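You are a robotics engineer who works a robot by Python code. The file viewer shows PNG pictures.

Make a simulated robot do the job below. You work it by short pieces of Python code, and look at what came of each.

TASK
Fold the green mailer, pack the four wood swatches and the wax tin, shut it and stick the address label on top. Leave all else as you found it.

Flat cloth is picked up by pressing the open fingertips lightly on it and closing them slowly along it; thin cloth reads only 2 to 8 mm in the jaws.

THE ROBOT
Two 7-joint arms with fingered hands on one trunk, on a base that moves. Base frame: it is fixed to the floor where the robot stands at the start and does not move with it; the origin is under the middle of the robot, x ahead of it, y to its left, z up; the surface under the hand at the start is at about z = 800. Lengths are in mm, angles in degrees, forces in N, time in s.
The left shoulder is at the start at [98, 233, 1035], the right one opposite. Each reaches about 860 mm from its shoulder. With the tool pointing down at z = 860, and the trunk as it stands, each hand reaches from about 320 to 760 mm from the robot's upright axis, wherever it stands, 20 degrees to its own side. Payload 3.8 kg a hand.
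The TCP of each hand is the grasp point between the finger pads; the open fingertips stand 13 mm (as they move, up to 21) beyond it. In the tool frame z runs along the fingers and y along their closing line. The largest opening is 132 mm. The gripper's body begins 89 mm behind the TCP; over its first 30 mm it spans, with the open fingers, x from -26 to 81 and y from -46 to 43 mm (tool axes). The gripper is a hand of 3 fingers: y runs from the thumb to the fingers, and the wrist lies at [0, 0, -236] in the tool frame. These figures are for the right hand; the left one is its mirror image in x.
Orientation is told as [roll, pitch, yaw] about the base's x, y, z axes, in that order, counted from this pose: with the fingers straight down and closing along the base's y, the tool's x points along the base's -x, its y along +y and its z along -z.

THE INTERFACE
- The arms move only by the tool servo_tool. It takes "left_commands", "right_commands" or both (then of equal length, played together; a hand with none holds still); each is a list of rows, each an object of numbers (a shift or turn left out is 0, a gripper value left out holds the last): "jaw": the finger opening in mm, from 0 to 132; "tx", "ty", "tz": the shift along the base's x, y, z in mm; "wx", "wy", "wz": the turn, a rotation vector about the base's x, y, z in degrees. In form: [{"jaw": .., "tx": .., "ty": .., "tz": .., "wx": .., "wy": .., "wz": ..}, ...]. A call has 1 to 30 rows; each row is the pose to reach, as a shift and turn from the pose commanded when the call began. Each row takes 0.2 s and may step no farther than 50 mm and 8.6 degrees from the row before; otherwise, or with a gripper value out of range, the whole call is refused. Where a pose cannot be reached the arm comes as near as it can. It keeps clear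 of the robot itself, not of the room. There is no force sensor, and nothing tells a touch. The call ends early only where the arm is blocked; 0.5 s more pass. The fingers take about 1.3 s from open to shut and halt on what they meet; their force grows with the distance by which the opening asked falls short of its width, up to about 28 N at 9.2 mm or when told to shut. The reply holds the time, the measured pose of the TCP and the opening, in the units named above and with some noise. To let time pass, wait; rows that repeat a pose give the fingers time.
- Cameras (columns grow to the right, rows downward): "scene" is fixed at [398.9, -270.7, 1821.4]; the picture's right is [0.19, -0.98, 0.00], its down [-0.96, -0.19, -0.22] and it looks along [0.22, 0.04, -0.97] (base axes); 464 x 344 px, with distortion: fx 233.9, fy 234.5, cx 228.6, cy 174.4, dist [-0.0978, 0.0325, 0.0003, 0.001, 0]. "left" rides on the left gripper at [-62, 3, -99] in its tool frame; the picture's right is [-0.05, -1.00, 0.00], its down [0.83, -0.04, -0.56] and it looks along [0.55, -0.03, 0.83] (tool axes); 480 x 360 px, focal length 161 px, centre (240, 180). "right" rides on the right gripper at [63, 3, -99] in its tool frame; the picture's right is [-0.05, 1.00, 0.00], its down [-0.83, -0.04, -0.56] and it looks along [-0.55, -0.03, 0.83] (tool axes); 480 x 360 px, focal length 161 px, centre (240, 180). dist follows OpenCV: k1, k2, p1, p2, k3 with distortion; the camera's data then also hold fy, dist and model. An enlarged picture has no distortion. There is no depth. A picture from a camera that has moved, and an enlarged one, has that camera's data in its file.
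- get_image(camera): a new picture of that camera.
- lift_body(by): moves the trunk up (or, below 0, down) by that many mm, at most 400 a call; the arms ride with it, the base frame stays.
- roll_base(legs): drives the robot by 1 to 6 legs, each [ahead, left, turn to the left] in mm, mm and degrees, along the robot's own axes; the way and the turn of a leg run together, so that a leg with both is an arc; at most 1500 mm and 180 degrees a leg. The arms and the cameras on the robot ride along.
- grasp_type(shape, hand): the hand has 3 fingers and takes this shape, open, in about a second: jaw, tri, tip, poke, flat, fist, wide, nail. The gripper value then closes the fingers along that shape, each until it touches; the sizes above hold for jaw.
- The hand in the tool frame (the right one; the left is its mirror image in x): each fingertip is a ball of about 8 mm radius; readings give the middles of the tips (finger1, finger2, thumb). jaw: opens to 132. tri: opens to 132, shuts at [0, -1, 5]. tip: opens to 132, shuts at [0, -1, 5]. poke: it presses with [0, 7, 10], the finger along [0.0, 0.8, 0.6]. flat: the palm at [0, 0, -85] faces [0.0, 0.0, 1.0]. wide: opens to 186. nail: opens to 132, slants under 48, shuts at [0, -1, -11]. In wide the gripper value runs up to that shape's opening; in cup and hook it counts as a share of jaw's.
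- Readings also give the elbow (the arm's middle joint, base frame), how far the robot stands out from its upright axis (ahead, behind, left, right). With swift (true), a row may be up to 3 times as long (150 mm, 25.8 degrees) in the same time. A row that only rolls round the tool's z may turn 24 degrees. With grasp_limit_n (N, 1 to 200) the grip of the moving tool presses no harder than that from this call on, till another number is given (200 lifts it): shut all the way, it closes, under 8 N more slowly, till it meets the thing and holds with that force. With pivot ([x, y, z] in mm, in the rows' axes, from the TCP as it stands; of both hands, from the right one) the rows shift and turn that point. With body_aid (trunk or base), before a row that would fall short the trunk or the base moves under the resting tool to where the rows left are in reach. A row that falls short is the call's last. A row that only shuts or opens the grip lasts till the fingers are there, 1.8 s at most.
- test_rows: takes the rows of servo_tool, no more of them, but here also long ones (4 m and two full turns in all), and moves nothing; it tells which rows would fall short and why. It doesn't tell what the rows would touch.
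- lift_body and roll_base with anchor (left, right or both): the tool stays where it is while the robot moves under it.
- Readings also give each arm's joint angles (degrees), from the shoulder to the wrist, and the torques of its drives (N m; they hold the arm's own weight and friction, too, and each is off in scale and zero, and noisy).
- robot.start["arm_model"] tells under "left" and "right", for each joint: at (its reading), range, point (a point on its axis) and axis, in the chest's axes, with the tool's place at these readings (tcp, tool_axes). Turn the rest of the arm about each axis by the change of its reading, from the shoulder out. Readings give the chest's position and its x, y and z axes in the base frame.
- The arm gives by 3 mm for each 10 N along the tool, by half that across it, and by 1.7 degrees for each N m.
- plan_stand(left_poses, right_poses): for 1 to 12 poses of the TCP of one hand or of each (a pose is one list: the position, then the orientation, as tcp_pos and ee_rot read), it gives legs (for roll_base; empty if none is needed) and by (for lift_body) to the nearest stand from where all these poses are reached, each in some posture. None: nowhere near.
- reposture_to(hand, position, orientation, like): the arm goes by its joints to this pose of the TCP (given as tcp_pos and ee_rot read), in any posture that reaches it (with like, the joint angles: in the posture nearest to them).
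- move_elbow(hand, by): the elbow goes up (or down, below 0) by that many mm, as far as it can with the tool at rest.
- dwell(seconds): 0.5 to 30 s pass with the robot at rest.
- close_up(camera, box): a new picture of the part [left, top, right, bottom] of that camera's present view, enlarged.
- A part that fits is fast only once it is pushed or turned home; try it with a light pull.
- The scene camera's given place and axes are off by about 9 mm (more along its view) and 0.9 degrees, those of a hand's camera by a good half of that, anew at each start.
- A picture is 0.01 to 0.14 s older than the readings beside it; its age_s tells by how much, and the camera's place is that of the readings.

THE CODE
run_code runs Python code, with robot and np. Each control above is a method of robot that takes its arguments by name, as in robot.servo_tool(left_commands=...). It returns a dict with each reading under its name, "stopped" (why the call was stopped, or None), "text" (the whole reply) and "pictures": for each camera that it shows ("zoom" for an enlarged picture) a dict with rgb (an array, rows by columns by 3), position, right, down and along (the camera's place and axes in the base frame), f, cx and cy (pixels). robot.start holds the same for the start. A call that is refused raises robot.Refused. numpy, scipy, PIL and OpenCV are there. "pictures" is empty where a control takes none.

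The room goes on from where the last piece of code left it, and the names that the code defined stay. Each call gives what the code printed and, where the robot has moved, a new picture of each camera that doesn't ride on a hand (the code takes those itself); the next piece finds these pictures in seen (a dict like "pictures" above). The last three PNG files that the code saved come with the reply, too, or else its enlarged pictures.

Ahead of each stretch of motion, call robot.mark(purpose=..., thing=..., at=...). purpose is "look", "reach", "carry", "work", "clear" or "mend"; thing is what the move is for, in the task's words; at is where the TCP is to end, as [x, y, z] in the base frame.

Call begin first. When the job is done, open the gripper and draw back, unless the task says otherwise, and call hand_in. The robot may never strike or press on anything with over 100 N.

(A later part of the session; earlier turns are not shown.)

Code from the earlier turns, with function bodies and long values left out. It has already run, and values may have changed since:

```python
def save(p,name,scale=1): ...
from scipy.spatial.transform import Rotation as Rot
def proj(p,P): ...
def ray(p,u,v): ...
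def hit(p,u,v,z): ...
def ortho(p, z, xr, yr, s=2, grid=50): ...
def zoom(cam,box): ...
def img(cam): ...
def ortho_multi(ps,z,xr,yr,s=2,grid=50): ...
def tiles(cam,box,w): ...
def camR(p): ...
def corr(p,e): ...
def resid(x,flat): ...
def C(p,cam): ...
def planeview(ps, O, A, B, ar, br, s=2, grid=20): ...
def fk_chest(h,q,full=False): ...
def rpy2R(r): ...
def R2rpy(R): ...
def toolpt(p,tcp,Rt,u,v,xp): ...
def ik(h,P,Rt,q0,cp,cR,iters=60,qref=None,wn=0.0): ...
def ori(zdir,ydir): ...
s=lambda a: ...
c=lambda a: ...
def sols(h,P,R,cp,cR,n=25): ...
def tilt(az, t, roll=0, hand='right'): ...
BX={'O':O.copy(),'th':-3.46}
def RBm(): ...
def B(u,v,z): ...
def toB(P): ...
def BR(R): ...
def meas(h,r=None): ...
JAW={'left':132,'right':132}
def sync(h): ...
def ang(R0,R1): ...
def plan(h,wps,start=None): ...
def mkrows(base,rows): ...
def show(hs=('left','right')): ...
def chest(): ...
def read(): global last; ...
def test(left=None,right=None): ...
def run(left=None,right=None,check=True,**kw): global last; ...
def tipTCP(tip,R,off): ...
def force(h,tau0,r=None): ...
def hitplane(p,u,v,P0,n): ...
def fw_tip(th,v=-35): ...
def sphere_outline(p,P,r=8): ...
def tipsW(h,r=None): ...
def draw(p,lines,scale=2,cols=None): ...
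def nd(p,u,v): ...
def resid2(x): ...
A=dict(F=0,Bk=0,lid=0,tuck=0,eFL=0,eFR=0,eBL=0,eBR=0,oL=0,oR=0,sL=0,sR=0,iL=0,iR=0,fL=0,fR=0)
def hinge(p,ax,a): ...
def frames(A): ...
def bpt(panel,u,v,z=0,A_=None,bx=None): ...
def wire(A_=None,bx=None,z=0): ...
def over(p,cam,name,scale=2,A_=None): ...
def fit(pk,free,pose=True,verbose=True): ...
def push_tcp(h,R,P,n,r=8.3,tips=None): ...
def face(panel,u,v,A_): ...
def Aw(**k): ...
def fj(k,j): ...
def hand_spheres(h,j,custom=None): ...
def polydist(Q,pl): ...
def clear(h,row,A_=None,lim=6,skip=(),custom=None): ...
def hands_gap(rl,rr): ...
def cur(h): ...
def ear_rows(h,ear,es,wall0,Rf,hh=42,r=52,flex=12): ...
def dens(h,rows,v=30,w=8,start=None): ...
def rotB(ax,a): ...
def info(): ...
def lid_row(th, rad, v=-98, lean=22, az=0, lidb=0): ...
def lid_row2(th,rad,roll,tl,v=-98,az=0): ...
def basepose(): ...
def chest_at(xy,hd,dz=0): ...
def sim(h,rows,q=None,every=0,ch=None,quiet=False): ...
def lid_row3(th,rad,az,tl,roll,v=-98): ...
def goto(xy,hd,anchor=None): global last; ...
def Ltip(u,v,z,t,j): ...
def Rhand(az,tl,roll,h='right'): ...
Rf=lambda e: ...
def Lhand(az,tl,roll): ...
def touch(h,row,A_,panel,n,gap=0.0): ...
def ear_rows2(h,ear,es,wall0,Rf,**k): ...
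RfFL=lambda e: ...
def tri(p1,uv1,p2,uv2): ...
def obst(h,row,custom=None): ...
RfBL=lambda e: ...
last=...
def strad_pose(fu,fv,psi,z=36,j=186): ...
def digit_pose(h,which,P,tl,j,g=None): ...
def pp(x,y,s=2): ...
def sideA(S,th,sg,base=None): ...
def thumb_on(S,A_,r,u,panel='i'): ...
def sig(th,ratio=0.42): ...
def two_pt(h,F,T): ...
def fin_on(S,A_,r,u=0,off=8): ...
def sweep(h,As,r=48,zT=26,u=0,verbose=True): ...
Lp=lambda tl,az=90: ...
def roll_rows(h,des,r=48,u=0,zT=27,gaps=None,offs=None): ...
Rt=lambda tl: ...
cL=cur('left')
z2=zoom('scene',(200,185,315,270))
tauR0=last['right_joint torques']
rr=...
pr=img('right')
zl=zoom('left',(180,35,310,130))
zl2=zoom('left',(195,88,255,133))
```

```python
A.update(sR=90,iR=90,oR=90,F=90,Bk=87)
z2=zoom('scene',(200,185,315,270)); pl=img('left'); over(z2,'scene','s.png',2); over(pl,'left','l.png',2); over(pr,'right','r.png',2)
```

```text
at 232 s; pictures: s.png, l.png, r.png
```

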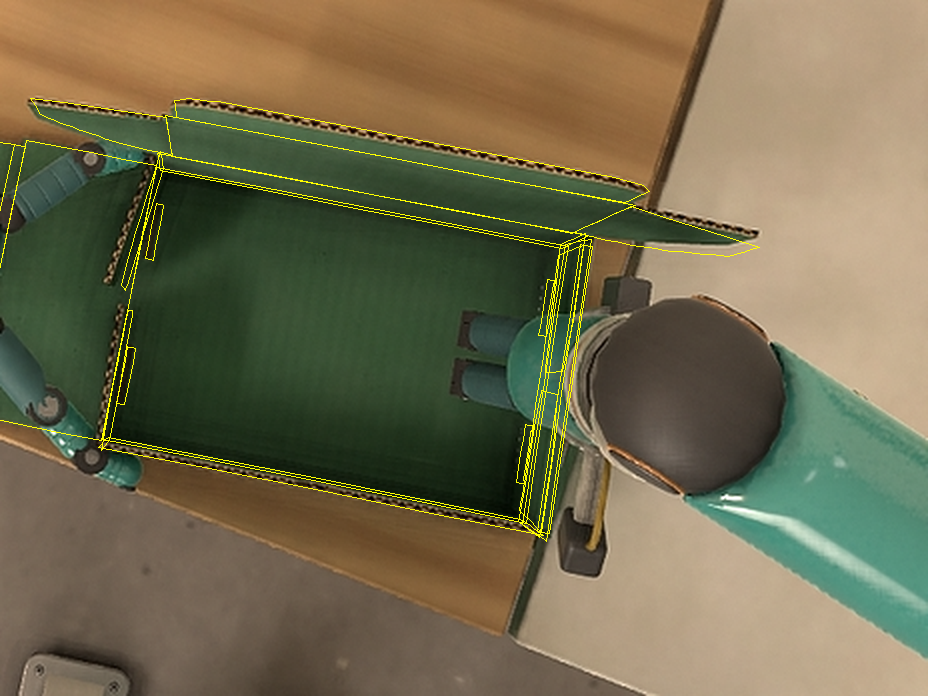

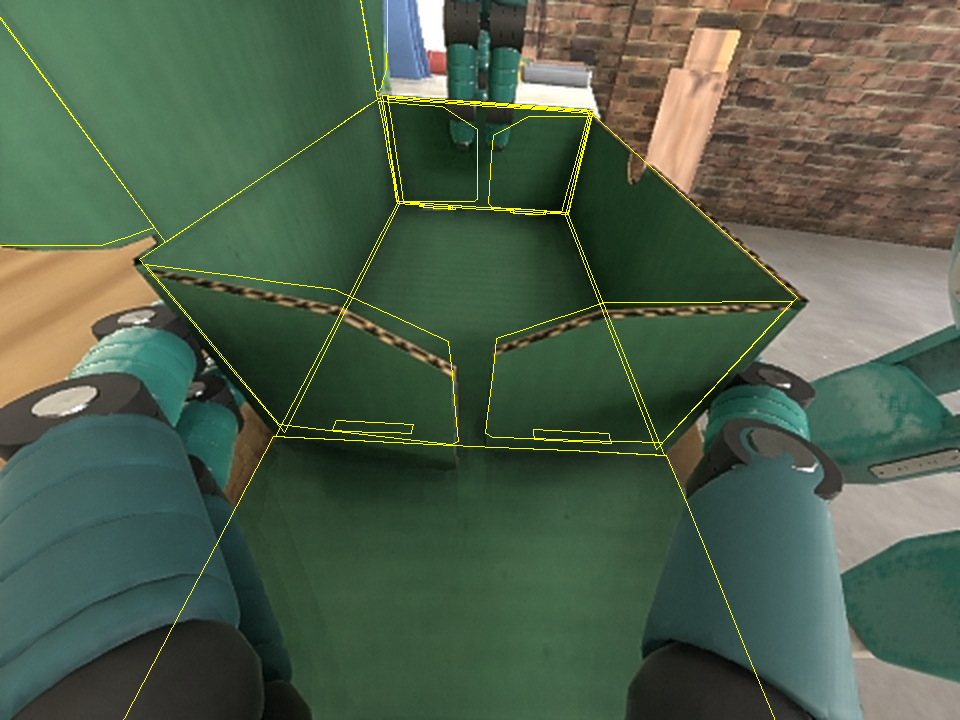

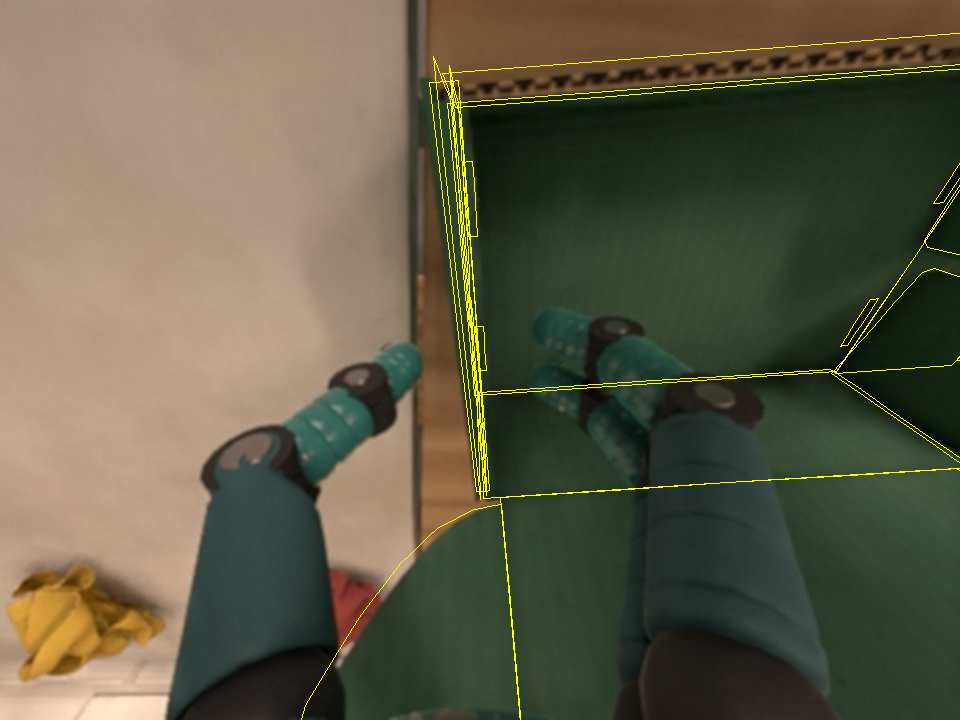

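```python
BX['O']=B(1.2,0,0); BX['th']+=0.6
Lp=lambda tl,az=90: BR(Lhand(az,tl,0)); Rt=lambda tl: BR(tilt(90,tl,0))
cL=cur('left'); Pp=B(4,-112.3,56)
rr=[(B(4,-112,58),Rt(0),22),(Pp,Rt(0),0),(Pp,Rt(0),0),(Pp,Rt(0),0)]
rl=[cL,cL,(cL[0],cL[1],175),(cL[0],cL[1],186)]+plan('left',[(B(0,125,37),Lp(77),186,15),(B(-4,175,50),Lp(72),150,26)],start=(cL[0],cL[1],186))
A86=Aw(F=86,Bk=85); print([clear('left',r,A86,3) for r in rl[3:]])
robot.mark(purpose='clear',thing='green mailer: left hand lets go; right hand holds the finished wall',at=[float(x) for x in rl[-1][0]])
ok=run(left=rl,right=rr,grasp_limit_n=200)
if ok:
    last=robot.grasp_type(shape='jaw',hand='left'); JAW['left']=132; show(['left'])
    Pt,Rt_,jt=digit_pose('left','t',(-50,292,8),52,66)
    mid=digit_pose('left','t',(-45,290,35),55,80)
    rl=plan('left',[(B(-25,225,72),Rot.from_rotvec(Rot.from_matrix(mid[1]@cur('left')[1].T).as_rotvec()*0.5).as_matrix()@cur('left')[1],100,25),mid+(25,),(Pt,Rt_,jt,14)])
    print(len(rl)); print([(i,clear('left',r,A86,6),obst('left',r)) for i,r in enumerate(rl) if clear('left',r,A86,6) or obst('left',r)]); sim('left',rl,every=3); print(test(left=rl))
    z2=zoom('scene',(200,185,315,270)); over(z2,'scene','s.png',2)
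```

```text
[{}, {}, {}, {}, {}, {}]
left box [ -4.8 172.7  51.1] err [-0.8 -2.3  1.1] ang 0.3 gap 153.8 q [ 28.  65. -22. 103. 134. -55.   4.] tips [[-12.2, 83.0, -1.1], [11.6, 83.0, -1.3], [0.1, -86.2, -2.2]]
right box [   6.  -110.9   57.6] err [2.  1.4 1.6] ang 0.5 gap 7.5 q [ 87.  51. -61. 107.  81. -94. -22.] tips [[11.4, 10.1, 4.8], [-12.0, 10.1, 3.9], [0.0, -10.0, 3.2]]
left box [ -4.7 172.6  51.1] err [-0.7 -2.4  1.1] ang 0.3 gap 131.5 q [ 28.  65. -22. 103. 135. -55.   4.] tips [[-12.1, 74.8, 5.5], [11.6, 73.7, 5.3], [0.1, -75.2, 4.1]]
15
[(14, {'table': ('thtip', 2.8)}, {})]
0 [ 25.  59. -12. 103. 125. -63.   4.] 0.0 39
3 [ 23.  57.  -3. 104. 119. -73. -12.] 0.0 40
6 [ 21.  57.   3. 107. 116. -78. -31.] 0.0 37
9 [ 17.  59.   8. 111. 113. -80. -50.] 0.0 33
12 [ 13.  60.  10. 113. 110. -79. -65.] 0.0 31
left n 15 worst err, margin [ 0.  30.9] end q [ 12.  60.   7. 113. 108. -77. -67.]
True
at 236 s; pictures: scene, s.png
```

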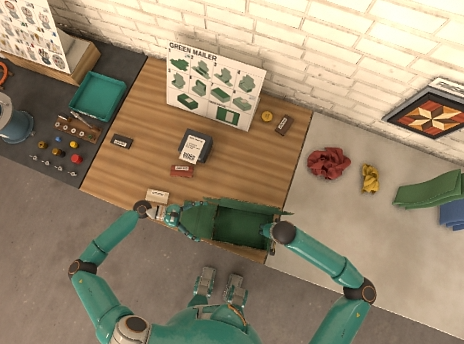

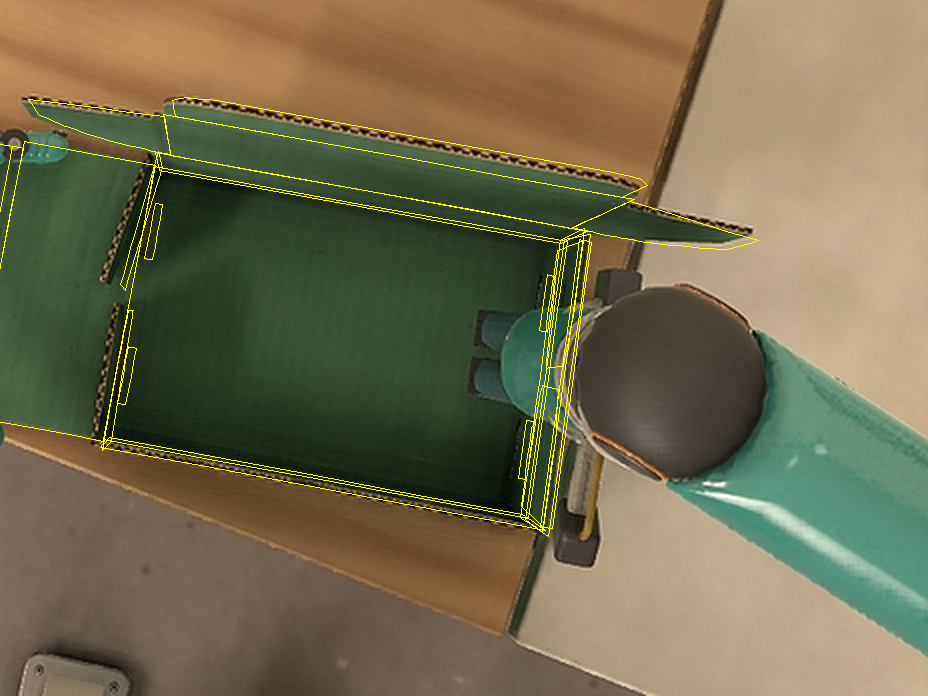

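```python
BX['O']=B(0,1.8,0)
cR=cur('right'); piv=B(75.4,-112,-2.8)
def pitched(a,c=cR): Rv=rotB((0,1,0),a); return (piv+Rv@(c[0]-piv),Rv@c[1],0)
rr=[cR]*(len(rl)-6)+[pitched(a) for a in (1.5,4,7,10,12.5,13.5)]
robot.mark(purpose='reach',thing='green mailer: left thumb to the left side wall while the right hand tips the box',at=[float(x) for x in rl[-1][0]])
if run(left=rl,right=rr):
    pl=img('left'); save(pl,'l.png',2); z2=zoom('scene',(165,180,235,245)); save(z2,'s.png',2)
```

```text
left box [-49.7 270.1  44.5] err [0.3 3.1 1.3] ang 0.3 gap 68.5 q [ 10.  69.   3. 113. 115. -69. -71.] tips [[-12.1, 40.9, 5.1], [12.1, 40.7, 4.8], [0.4, -44.0, 4.9]]
right box [  20.6 -113.3   72.1] err [0.9 0.8 1.1] ang 0.2 gap 7.5 q [  91.   45.  -62.   89.   93. -101.  -32.] tips [[11.4, 10.1, 4.8], [-12.0, 10.1, 3.9], [0.0, -10.0, 3.2]]
at 240 s; pictures: scene, l.png, s.png
```

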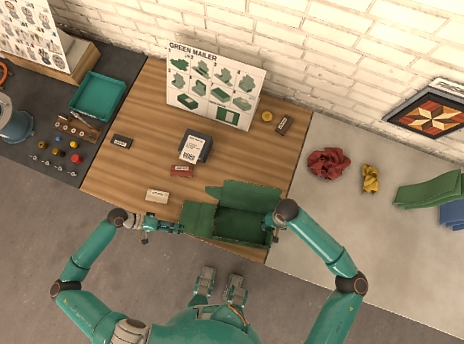

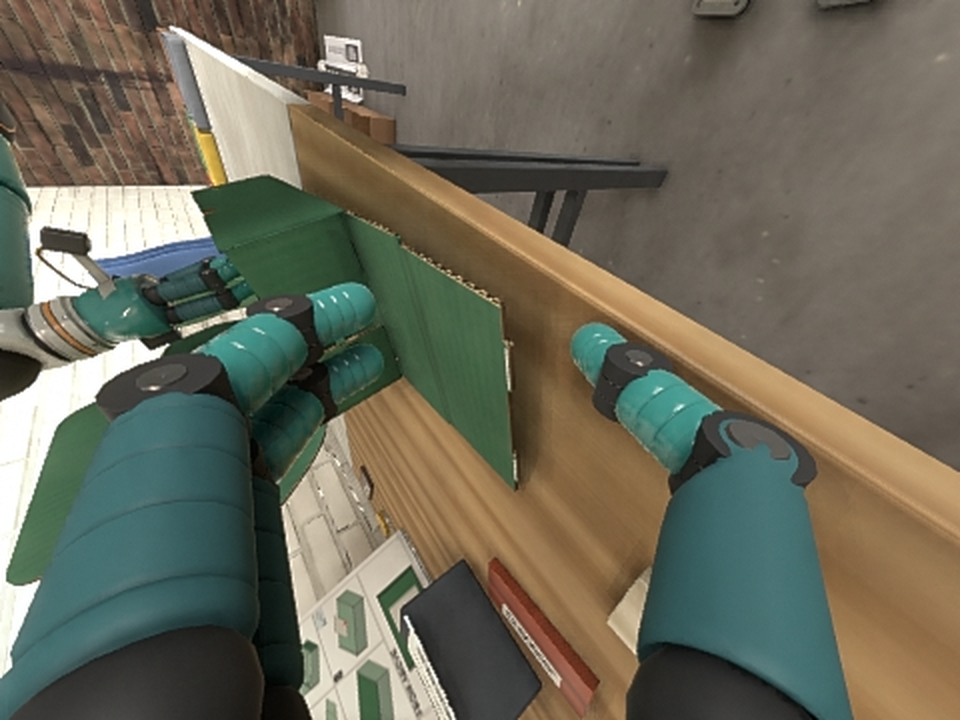

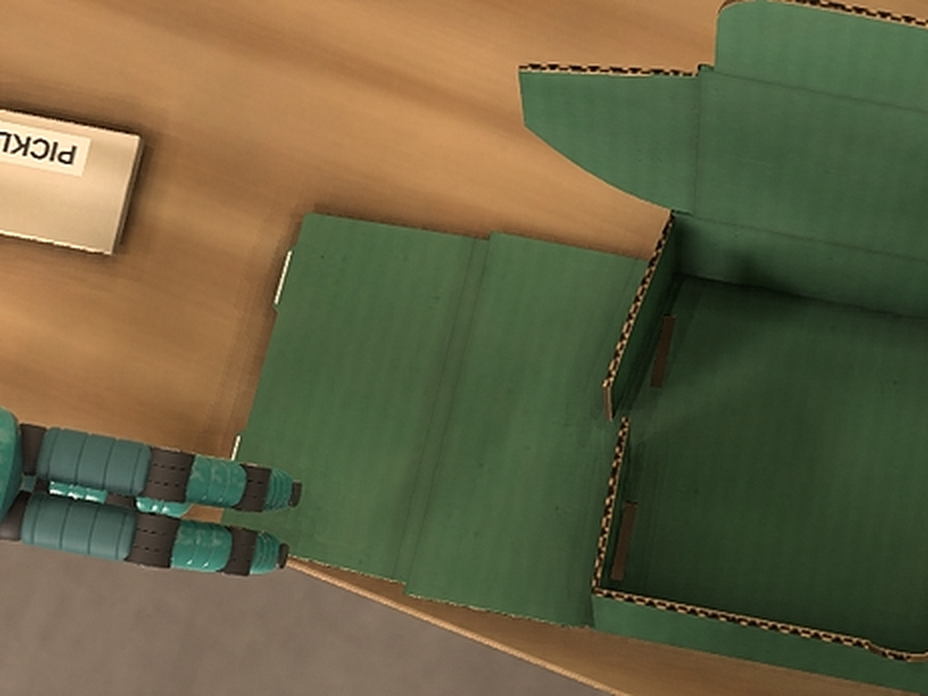

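```python
q1=C(z2,'scene'); q2=C(pl,'left'); pts=[]
for nm,a,b in (('in far',(306,212),(516,489)),('out near',(404,595),(400,236)),('base near',(592,628),(345,211))):
    P,e=tri(q1,pp(*a),q2,pp(*b)); pts.append(P); print(nm,toB(P).round(1),round(e,1))
n=np.cross(pts[1]-pts[0],pts[2]-pts[0]); n/=np.linalg.norm(n)
d=ray(q2,*pp(498,303)); t=((pts[0]-q2['position'])@n)/(d@n); cn=toB(q2['position']+t*d); print('near corner',cn.round(1), toB(tipsW('left')).round(1))
if cn[2]>26 and abs(cn[0]+64)<7 and abs(cn[1]-266)<8:
    rl=plan('left',[digit_pose('left','t',(-44,cn[1]+8,7.5),52,66)+(11,),digit_pose('left','t',(-44,cn[1]-20,7.5),52,66)+(10,)])
    robot.mark(purpose='reach',thing='green mailer: thumb under the left side wall',at=[float(x) for x in rl[-1][0]])
    if run(left=rl):
        robot.mark(purpose='carry',thing='green mailer: set it down with the left side wall on the thumb',at=[float(x) for x in cR[0]])
        run(right=[pitched(a) for a in (11,7.5,4,1.5,0)])
        pl=img('left'); over(pl,'left','l.png',2,Aw(oL=10)); z2=zoom('scene',(185,185,300,270)); over(z2,'scene','s.png',2,Aw(oL=10)); pr=img('right'); over(pr,'right','r.png',2)
```

```text
in far [ 70.6 266.8   1.5] 0.9
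out near [-70.  191.5  30.4] 1.1
base near [-69.4 116.6  30.6] 0.4
near corner [-60.4 263.1  28.1] [[-61.6 240.8  73.5]
 [-37.4 241.2  73.5]
 [-49.4 293.5   6.9]]
left box [-43.8 221.6  42.8] err [0.2 1.8 0.1] ang 0.3 gap 65.4 q [ 18.  66.  -5. 116. 109. -65. -62.] tips [[-12.3, 39.6, 4.7], [12.1, 39.9, 4.2], [0.3, -42.3, 3.6]]
right box [   5.5 -113.8   56.1] err [1.5 0.3 0.1] ang 0.4 gap 7.5 q [ 87.  52. -62. 107.  82. -93. -22.] tips [[12.2, 9.8, 4.0], [-12.0, 10.1, 3.9], [0.0, -10.0, 3.2]]
at 242 s; pictures: scene, l.png, s.png, r.png
```

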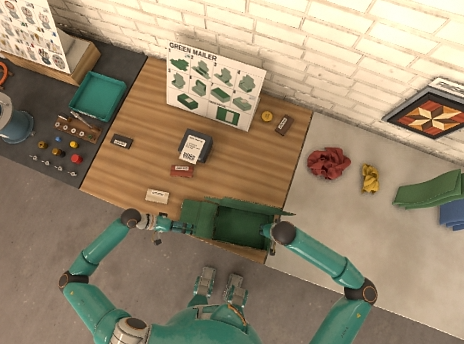

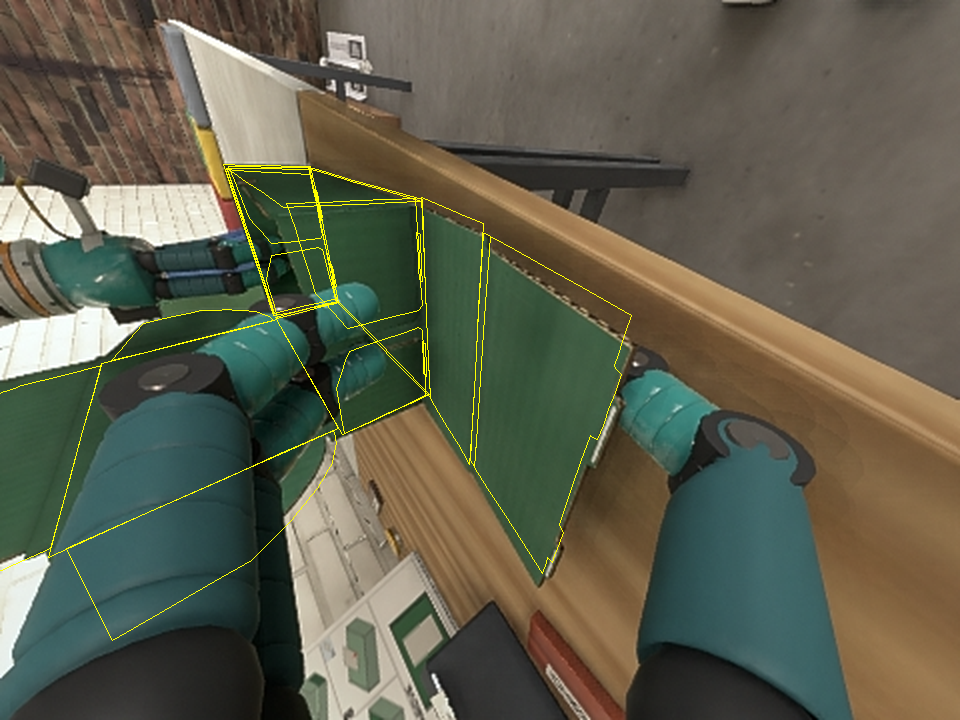

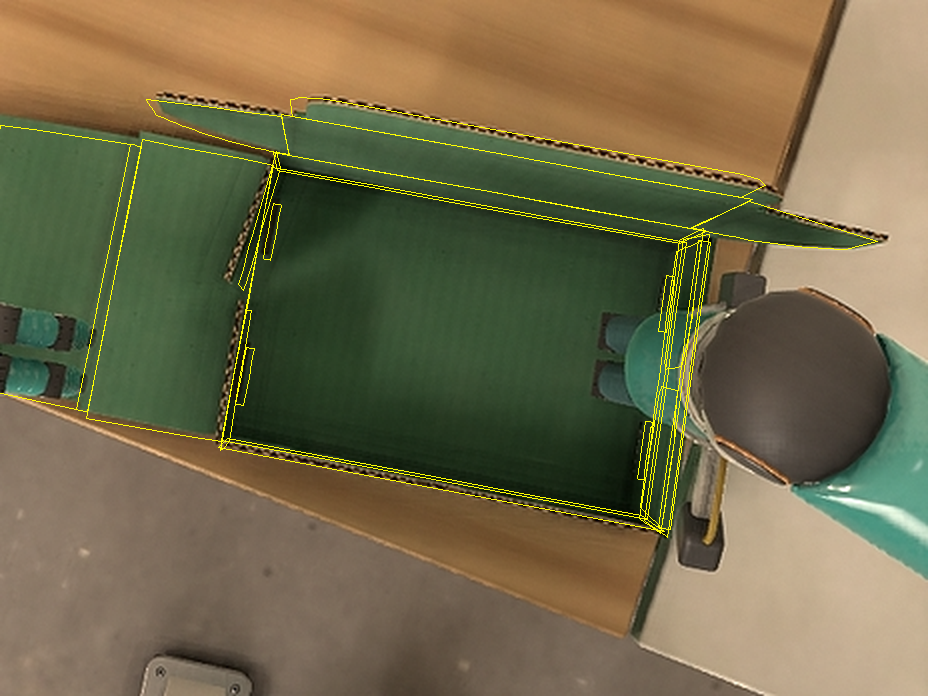

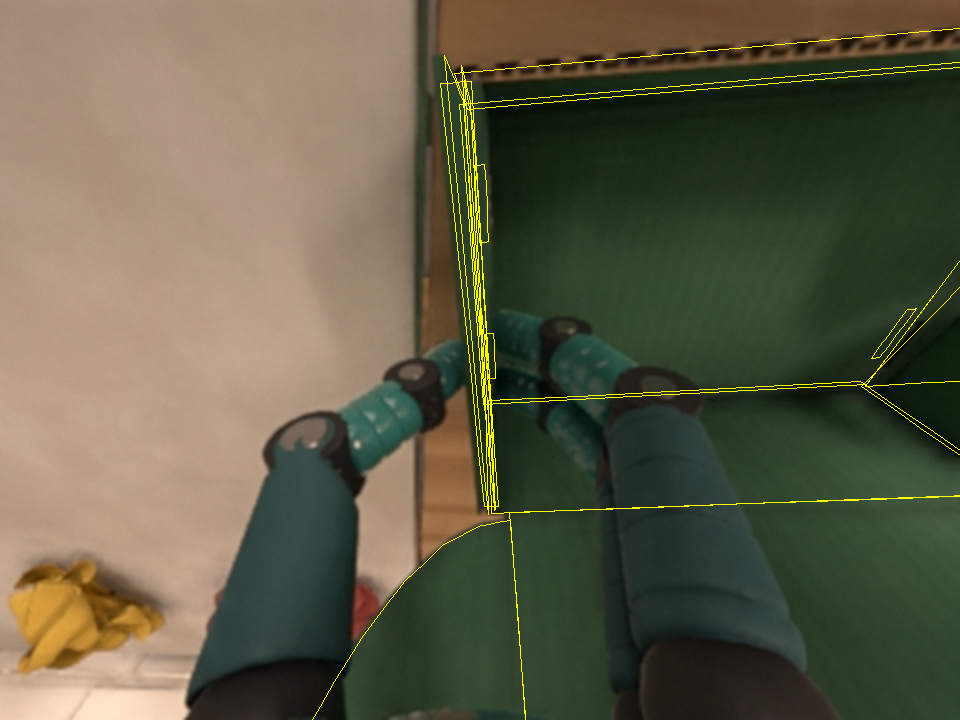

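```python
rr=[(B(4,-113.5,57),Rt(0),26),(B(3,-113.5,76),Rt(0),30),(B(2,-113,94),Rt(0),14),(B(2,-112.5,94),Rt(0),0),(B(2,-112.3,90),Rt(0),0)]
robot.mark(purpose='work',thing='green mailer: press the top of the right side wall home',at=[float(x) for x in B(2,-112.3,78)])
if run(right=rr):
    tauR0=last['right_joint torques']; pr0=img('right'); save(pr0,'r0.png',2)
    run(right=[(B(2,-112.3,85),Rt(0),0),(B(2,-112.3,81),Rt(0),0),(B(2,-112.3,77),Rt(0),0)]); print(force('right',tauR0))
    pr=img('right'); save(pr,'r.png',2); zs=zoom('scene',(240,205,290,258)); save(zs,'s.png',2)
```

```text
right box [   1.6 -113.4   90.8] err [-0.4 -1.1  0.8] ang 0.2 gap 0.0 q [ 90.  52. -60. 108.  85. -96. -21.] tips [[11.8, 2.6, 3.4], [-11.3, 0.7, 3.1], [-0.1, -0.9, 1.5]]
right box [   1.6 -111.3   80.9] err [-0.4  1.   3.9] ang 0.2 gap 0.0 q [ 89.  52. -60. 108.  84. -96. -21.] tips [[12.2, -3.9, -0.3], [-11.3, 0.7, 3.1], [0.7, 0.7, -0.6]]
[-1.4  0.4 11.2]
at 246 s; pictures: scene, r0.png, r.png, s.png
```

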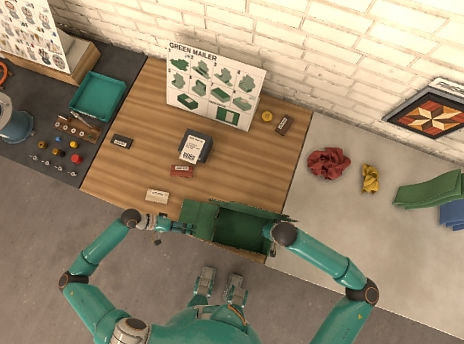

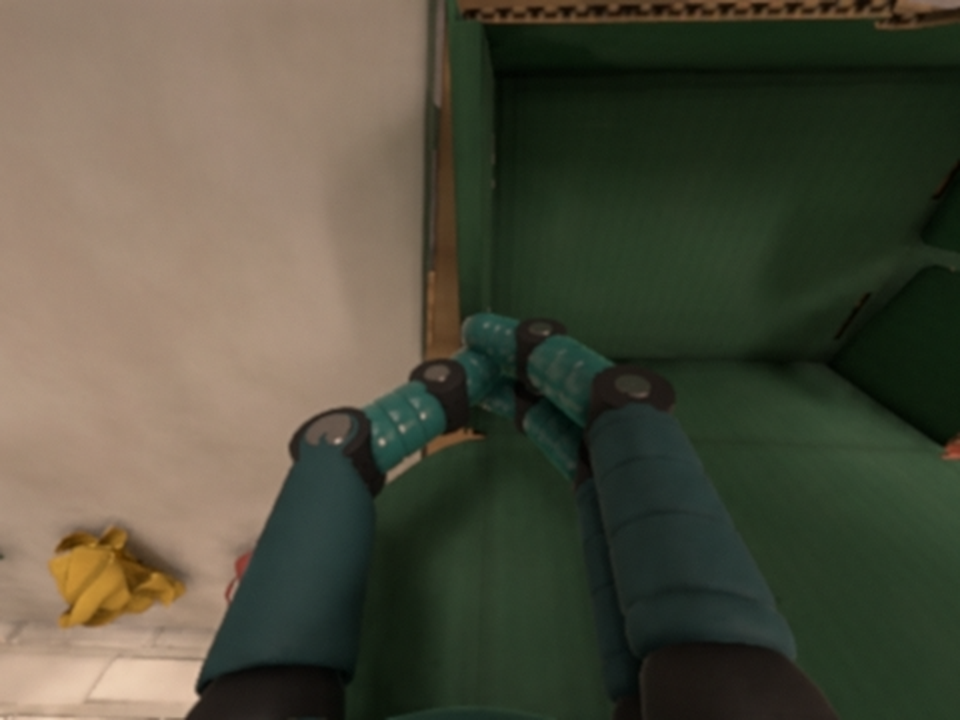

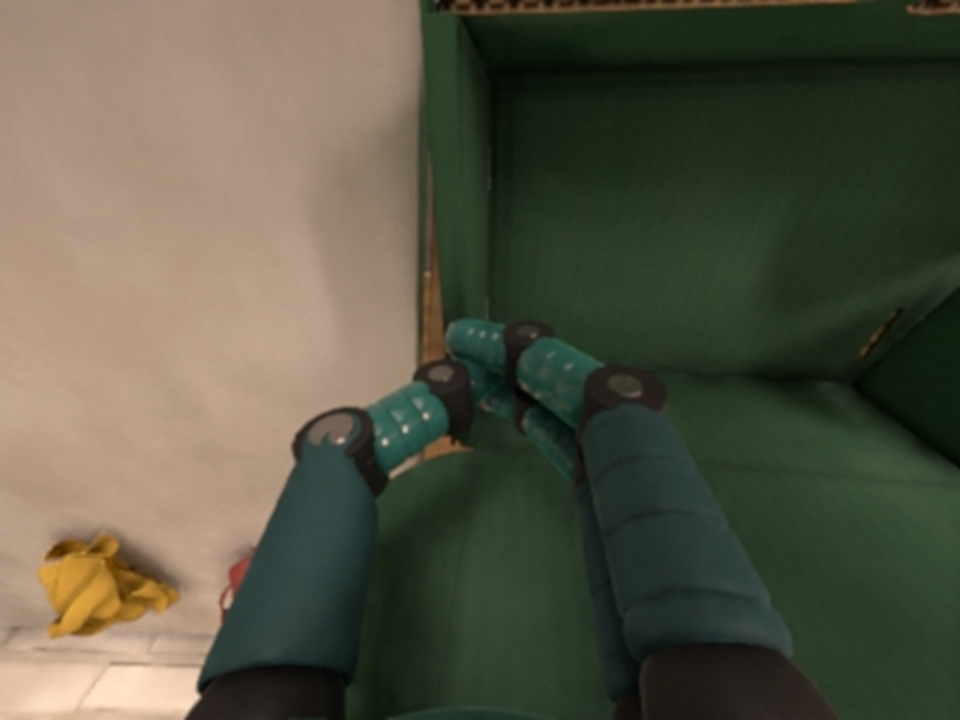

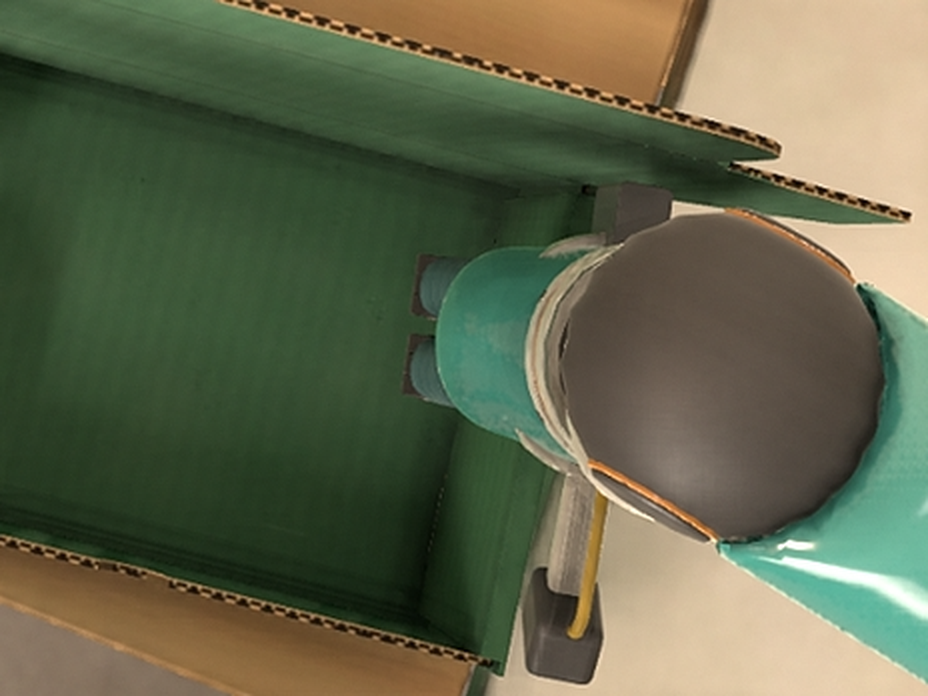

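```python
pl=img('left'); over(pl,'left','l.png',2,Aw(oL=10)); z2=zoom('scene',(170,185,300,281)); over(z2,'scene','s.png',2,Aw(oL=10)); save(pl,'l0.png',2)
```

```text
at 246 s; pictures: l.png, s.png, l0.png
```

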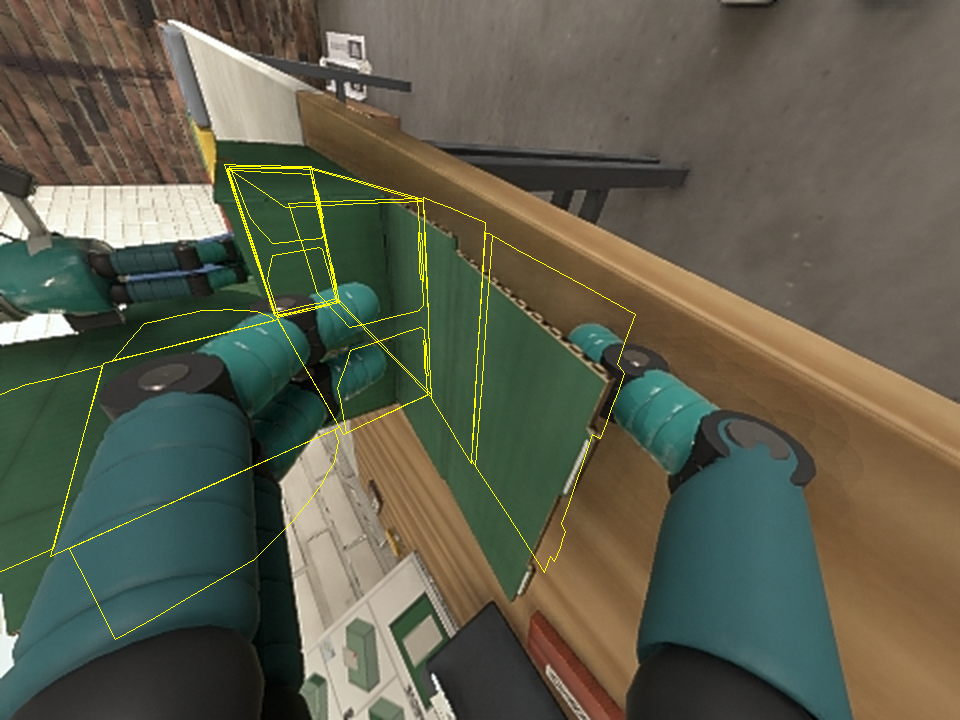

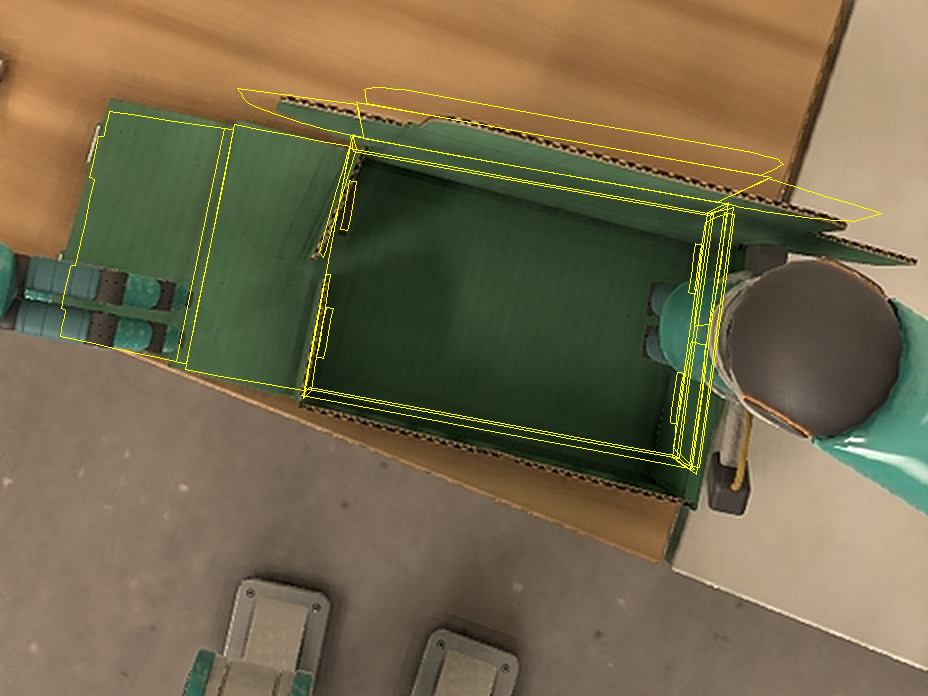

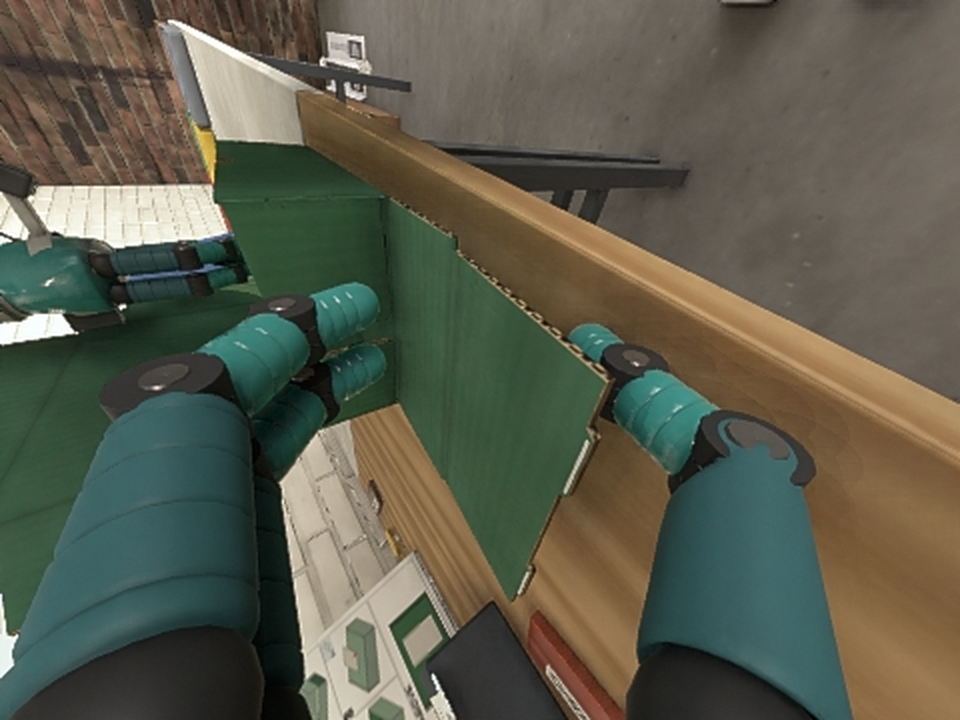

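```python
q1=C(z2,'scene'); q2=C(pl,'left'); pts={}
for nm,a,b in (('in far',(112,99),(515,600)),('F top L',(302,403),(216,203)),('F top R',(686,503),(217,143))):
    P,e=tri(q1,pp(*a),q2,pp(*b)); pts[nm]=P; print(nm,toB(P).round(1),round(e,1))
print(toB(tipsW('left')).round(1))
for zz in (30,35,40): print(toB(hit(q2,*pp(608,378),803.1+zz)).round(1))
```

```text
in far [ 75. 261.  43.] 1.6
F top L [-74.7 110.   96.3] 0.6
F top R [ -91.3 -110.2   72.9] 0.3
[[-56.7 192.6  70.5]
 [-32.3 192.8  71. ]
 [-44.2 244.    6.7]]
[-50.3 263.9  30. ]
[-53.8 266.1  35. ]
[-57.2 268.3  40. ]
at 246 s; pictures: none, as the robot has not moved
```

```python
BX['O']=B(-9,7,0); BX['th']-=4.3
Rt=lambda tl: BR(tilt(90,tl,0))
rl=plan('left',[digit_pose('left','t',(-3,243,7.5),52,66)+(18,)]); cR=cur('right'); c_=toB(cR[0]); print(c_)
rr=[cR]*len(rl)+[(cR[0]+[0,0,dz],cR[1],0) for dz in (4,8,12)]+plan('right',[(B(0,-108,104),Rt(3),0,16),(B(-5,-55,100),Rt(10),30,28),(B(-6,-35,50),Rt(12),40,28)],start=(cR[0]+[0,0,12],cR[1],0))
print([clear('right',r,None,6) for r in rr[-5:]])
robot.mark(purpose='reach',thing='green mailer: right hand to hold the floor',at=[float(x) for x in rr[-1][0]])
if run(left=rl,right=rr):
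    pl=img('left'); over(pl,'left','l.png',2,Aw(oL=8)); z2=zoom('scene',(170,185,300,281)); over(z2,'scene','s.png',2,Aw(oL=8)); pr=img('right'); over(pr,'right','r.png',2)
```

```text
[  19.91399858 -118.13942043   77.        ]
[{}, {}, {}, {}, {'sR': ('th_1', 5.9), 'iR': ('th_1', 5.9)}]
left box [ -2.7 220.4  42. ] err [ 0.3  0.6 -0.7] ang 0.3 gap 65.1 q [ 30.  63. -10. 103. 111. -74. -69.] tips [[-12.3, 39.6, 4.7], [12.1, 39.9, 4.2], [0.3, -42.3, 3.6]]
right box [ -4.9 -34.4  51.4] err [1.1 0.6 1.4] ang 0.3 gap 38.5 q [ 85.  45. -60. 110.  80. -85. -11.] tips [[11.6, 27.3, 5.5], [-12.1, 26.9, 5.0], [0.0, -27.9, 4.0]]
at 249 s; pictures: scene, l.png, s.png, r.png
```

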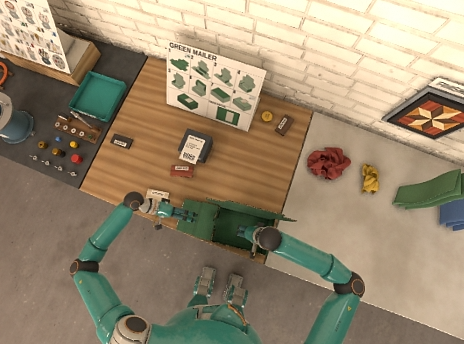

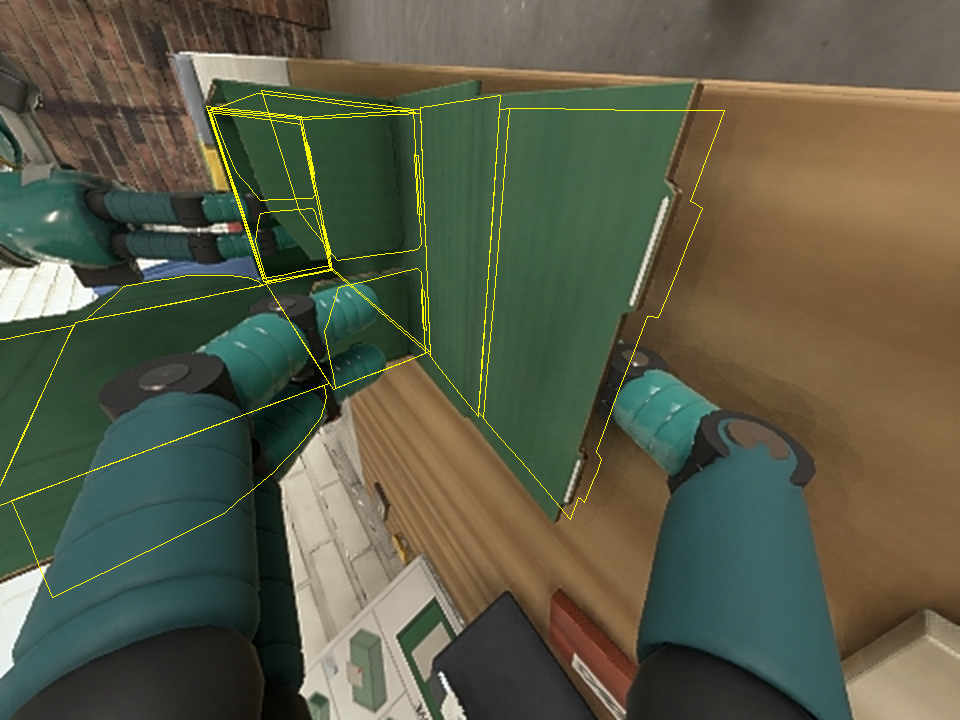

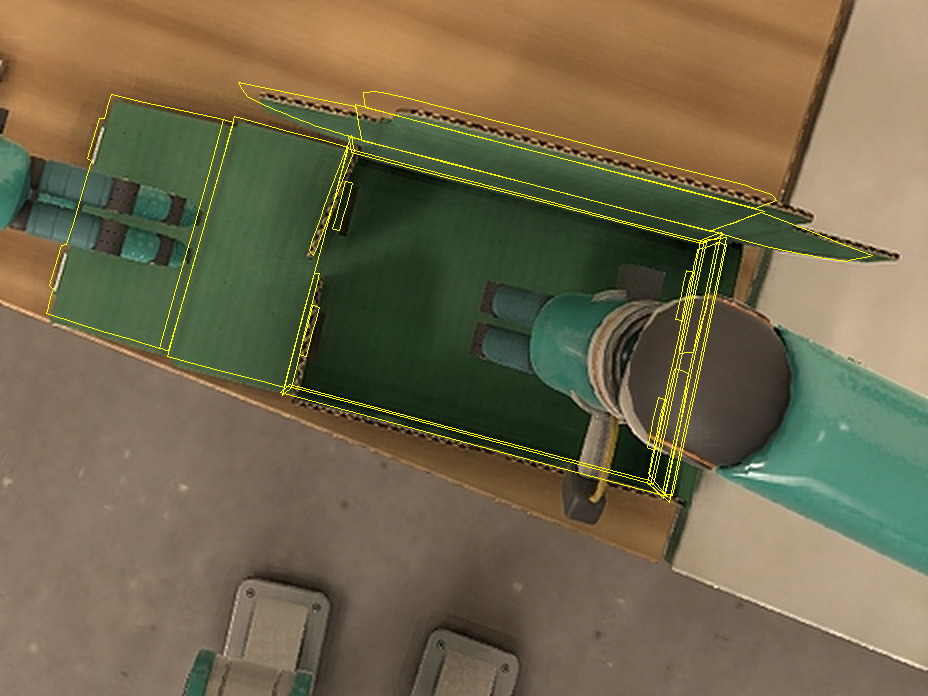

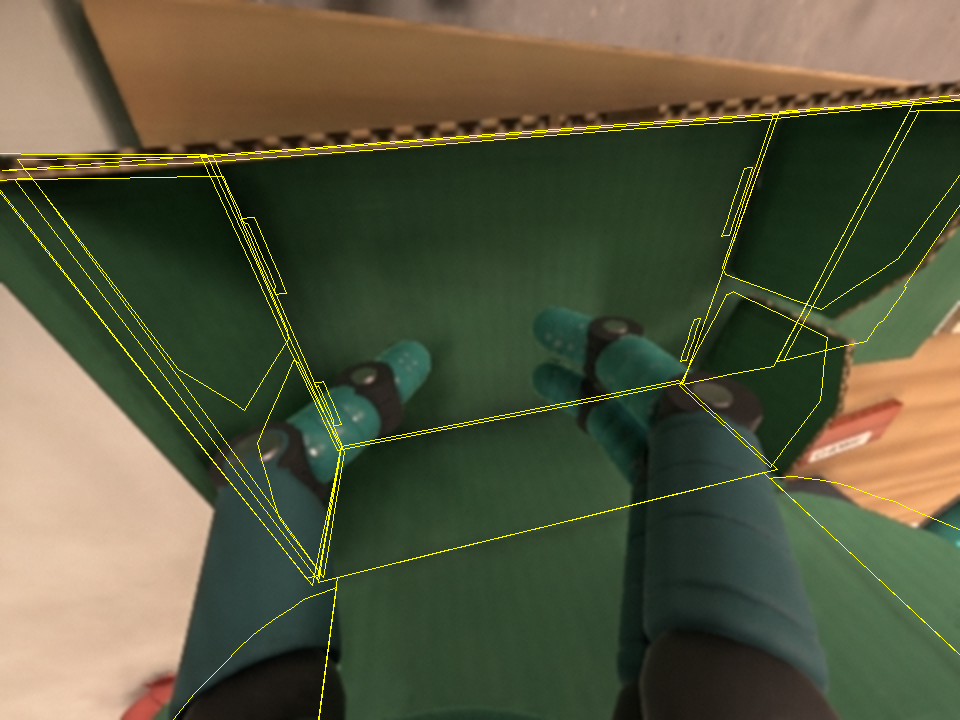

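```python
tauR0=last['right_joint torques']
rr=[(B(-5,-36,34),Rt(7),22),(B(-4,-36,20),Rt(3),12),(B(-4,-36,12),Rt(2),12),(B(-4,-36,5),Rt(2),12)]
robot.mark(purpose='work',thing='green mailer: hold the floor down',at=[float(x) for x in rr[-1][0]])
if run(right=rr):
    print(force('right',tauR0)); A.update(oL=9)
    pl=img('left'); over(pl,'left','l.png',2); z2=zoom('scene',(170,185,300,281)); over(z2,'scene','s.png',2); pr=img('right'); over(pr,'right','r.png',2)
```

```text
right box [ -2.  -35.7  10.8] err [2.  0.3 5.8] ang 0.3 gap 16.1 q [ 87.  38. -68. 104.  75. -90.  -9.] tips [[11.8, 8.2, 1.9], [-12.5, 9.4, 1.9], [-0.1, -7.5, -0.5]]
[ 1.  -0.5  7.1]
at 250 s; pictures: scene, l.png, s.png, r.png
```

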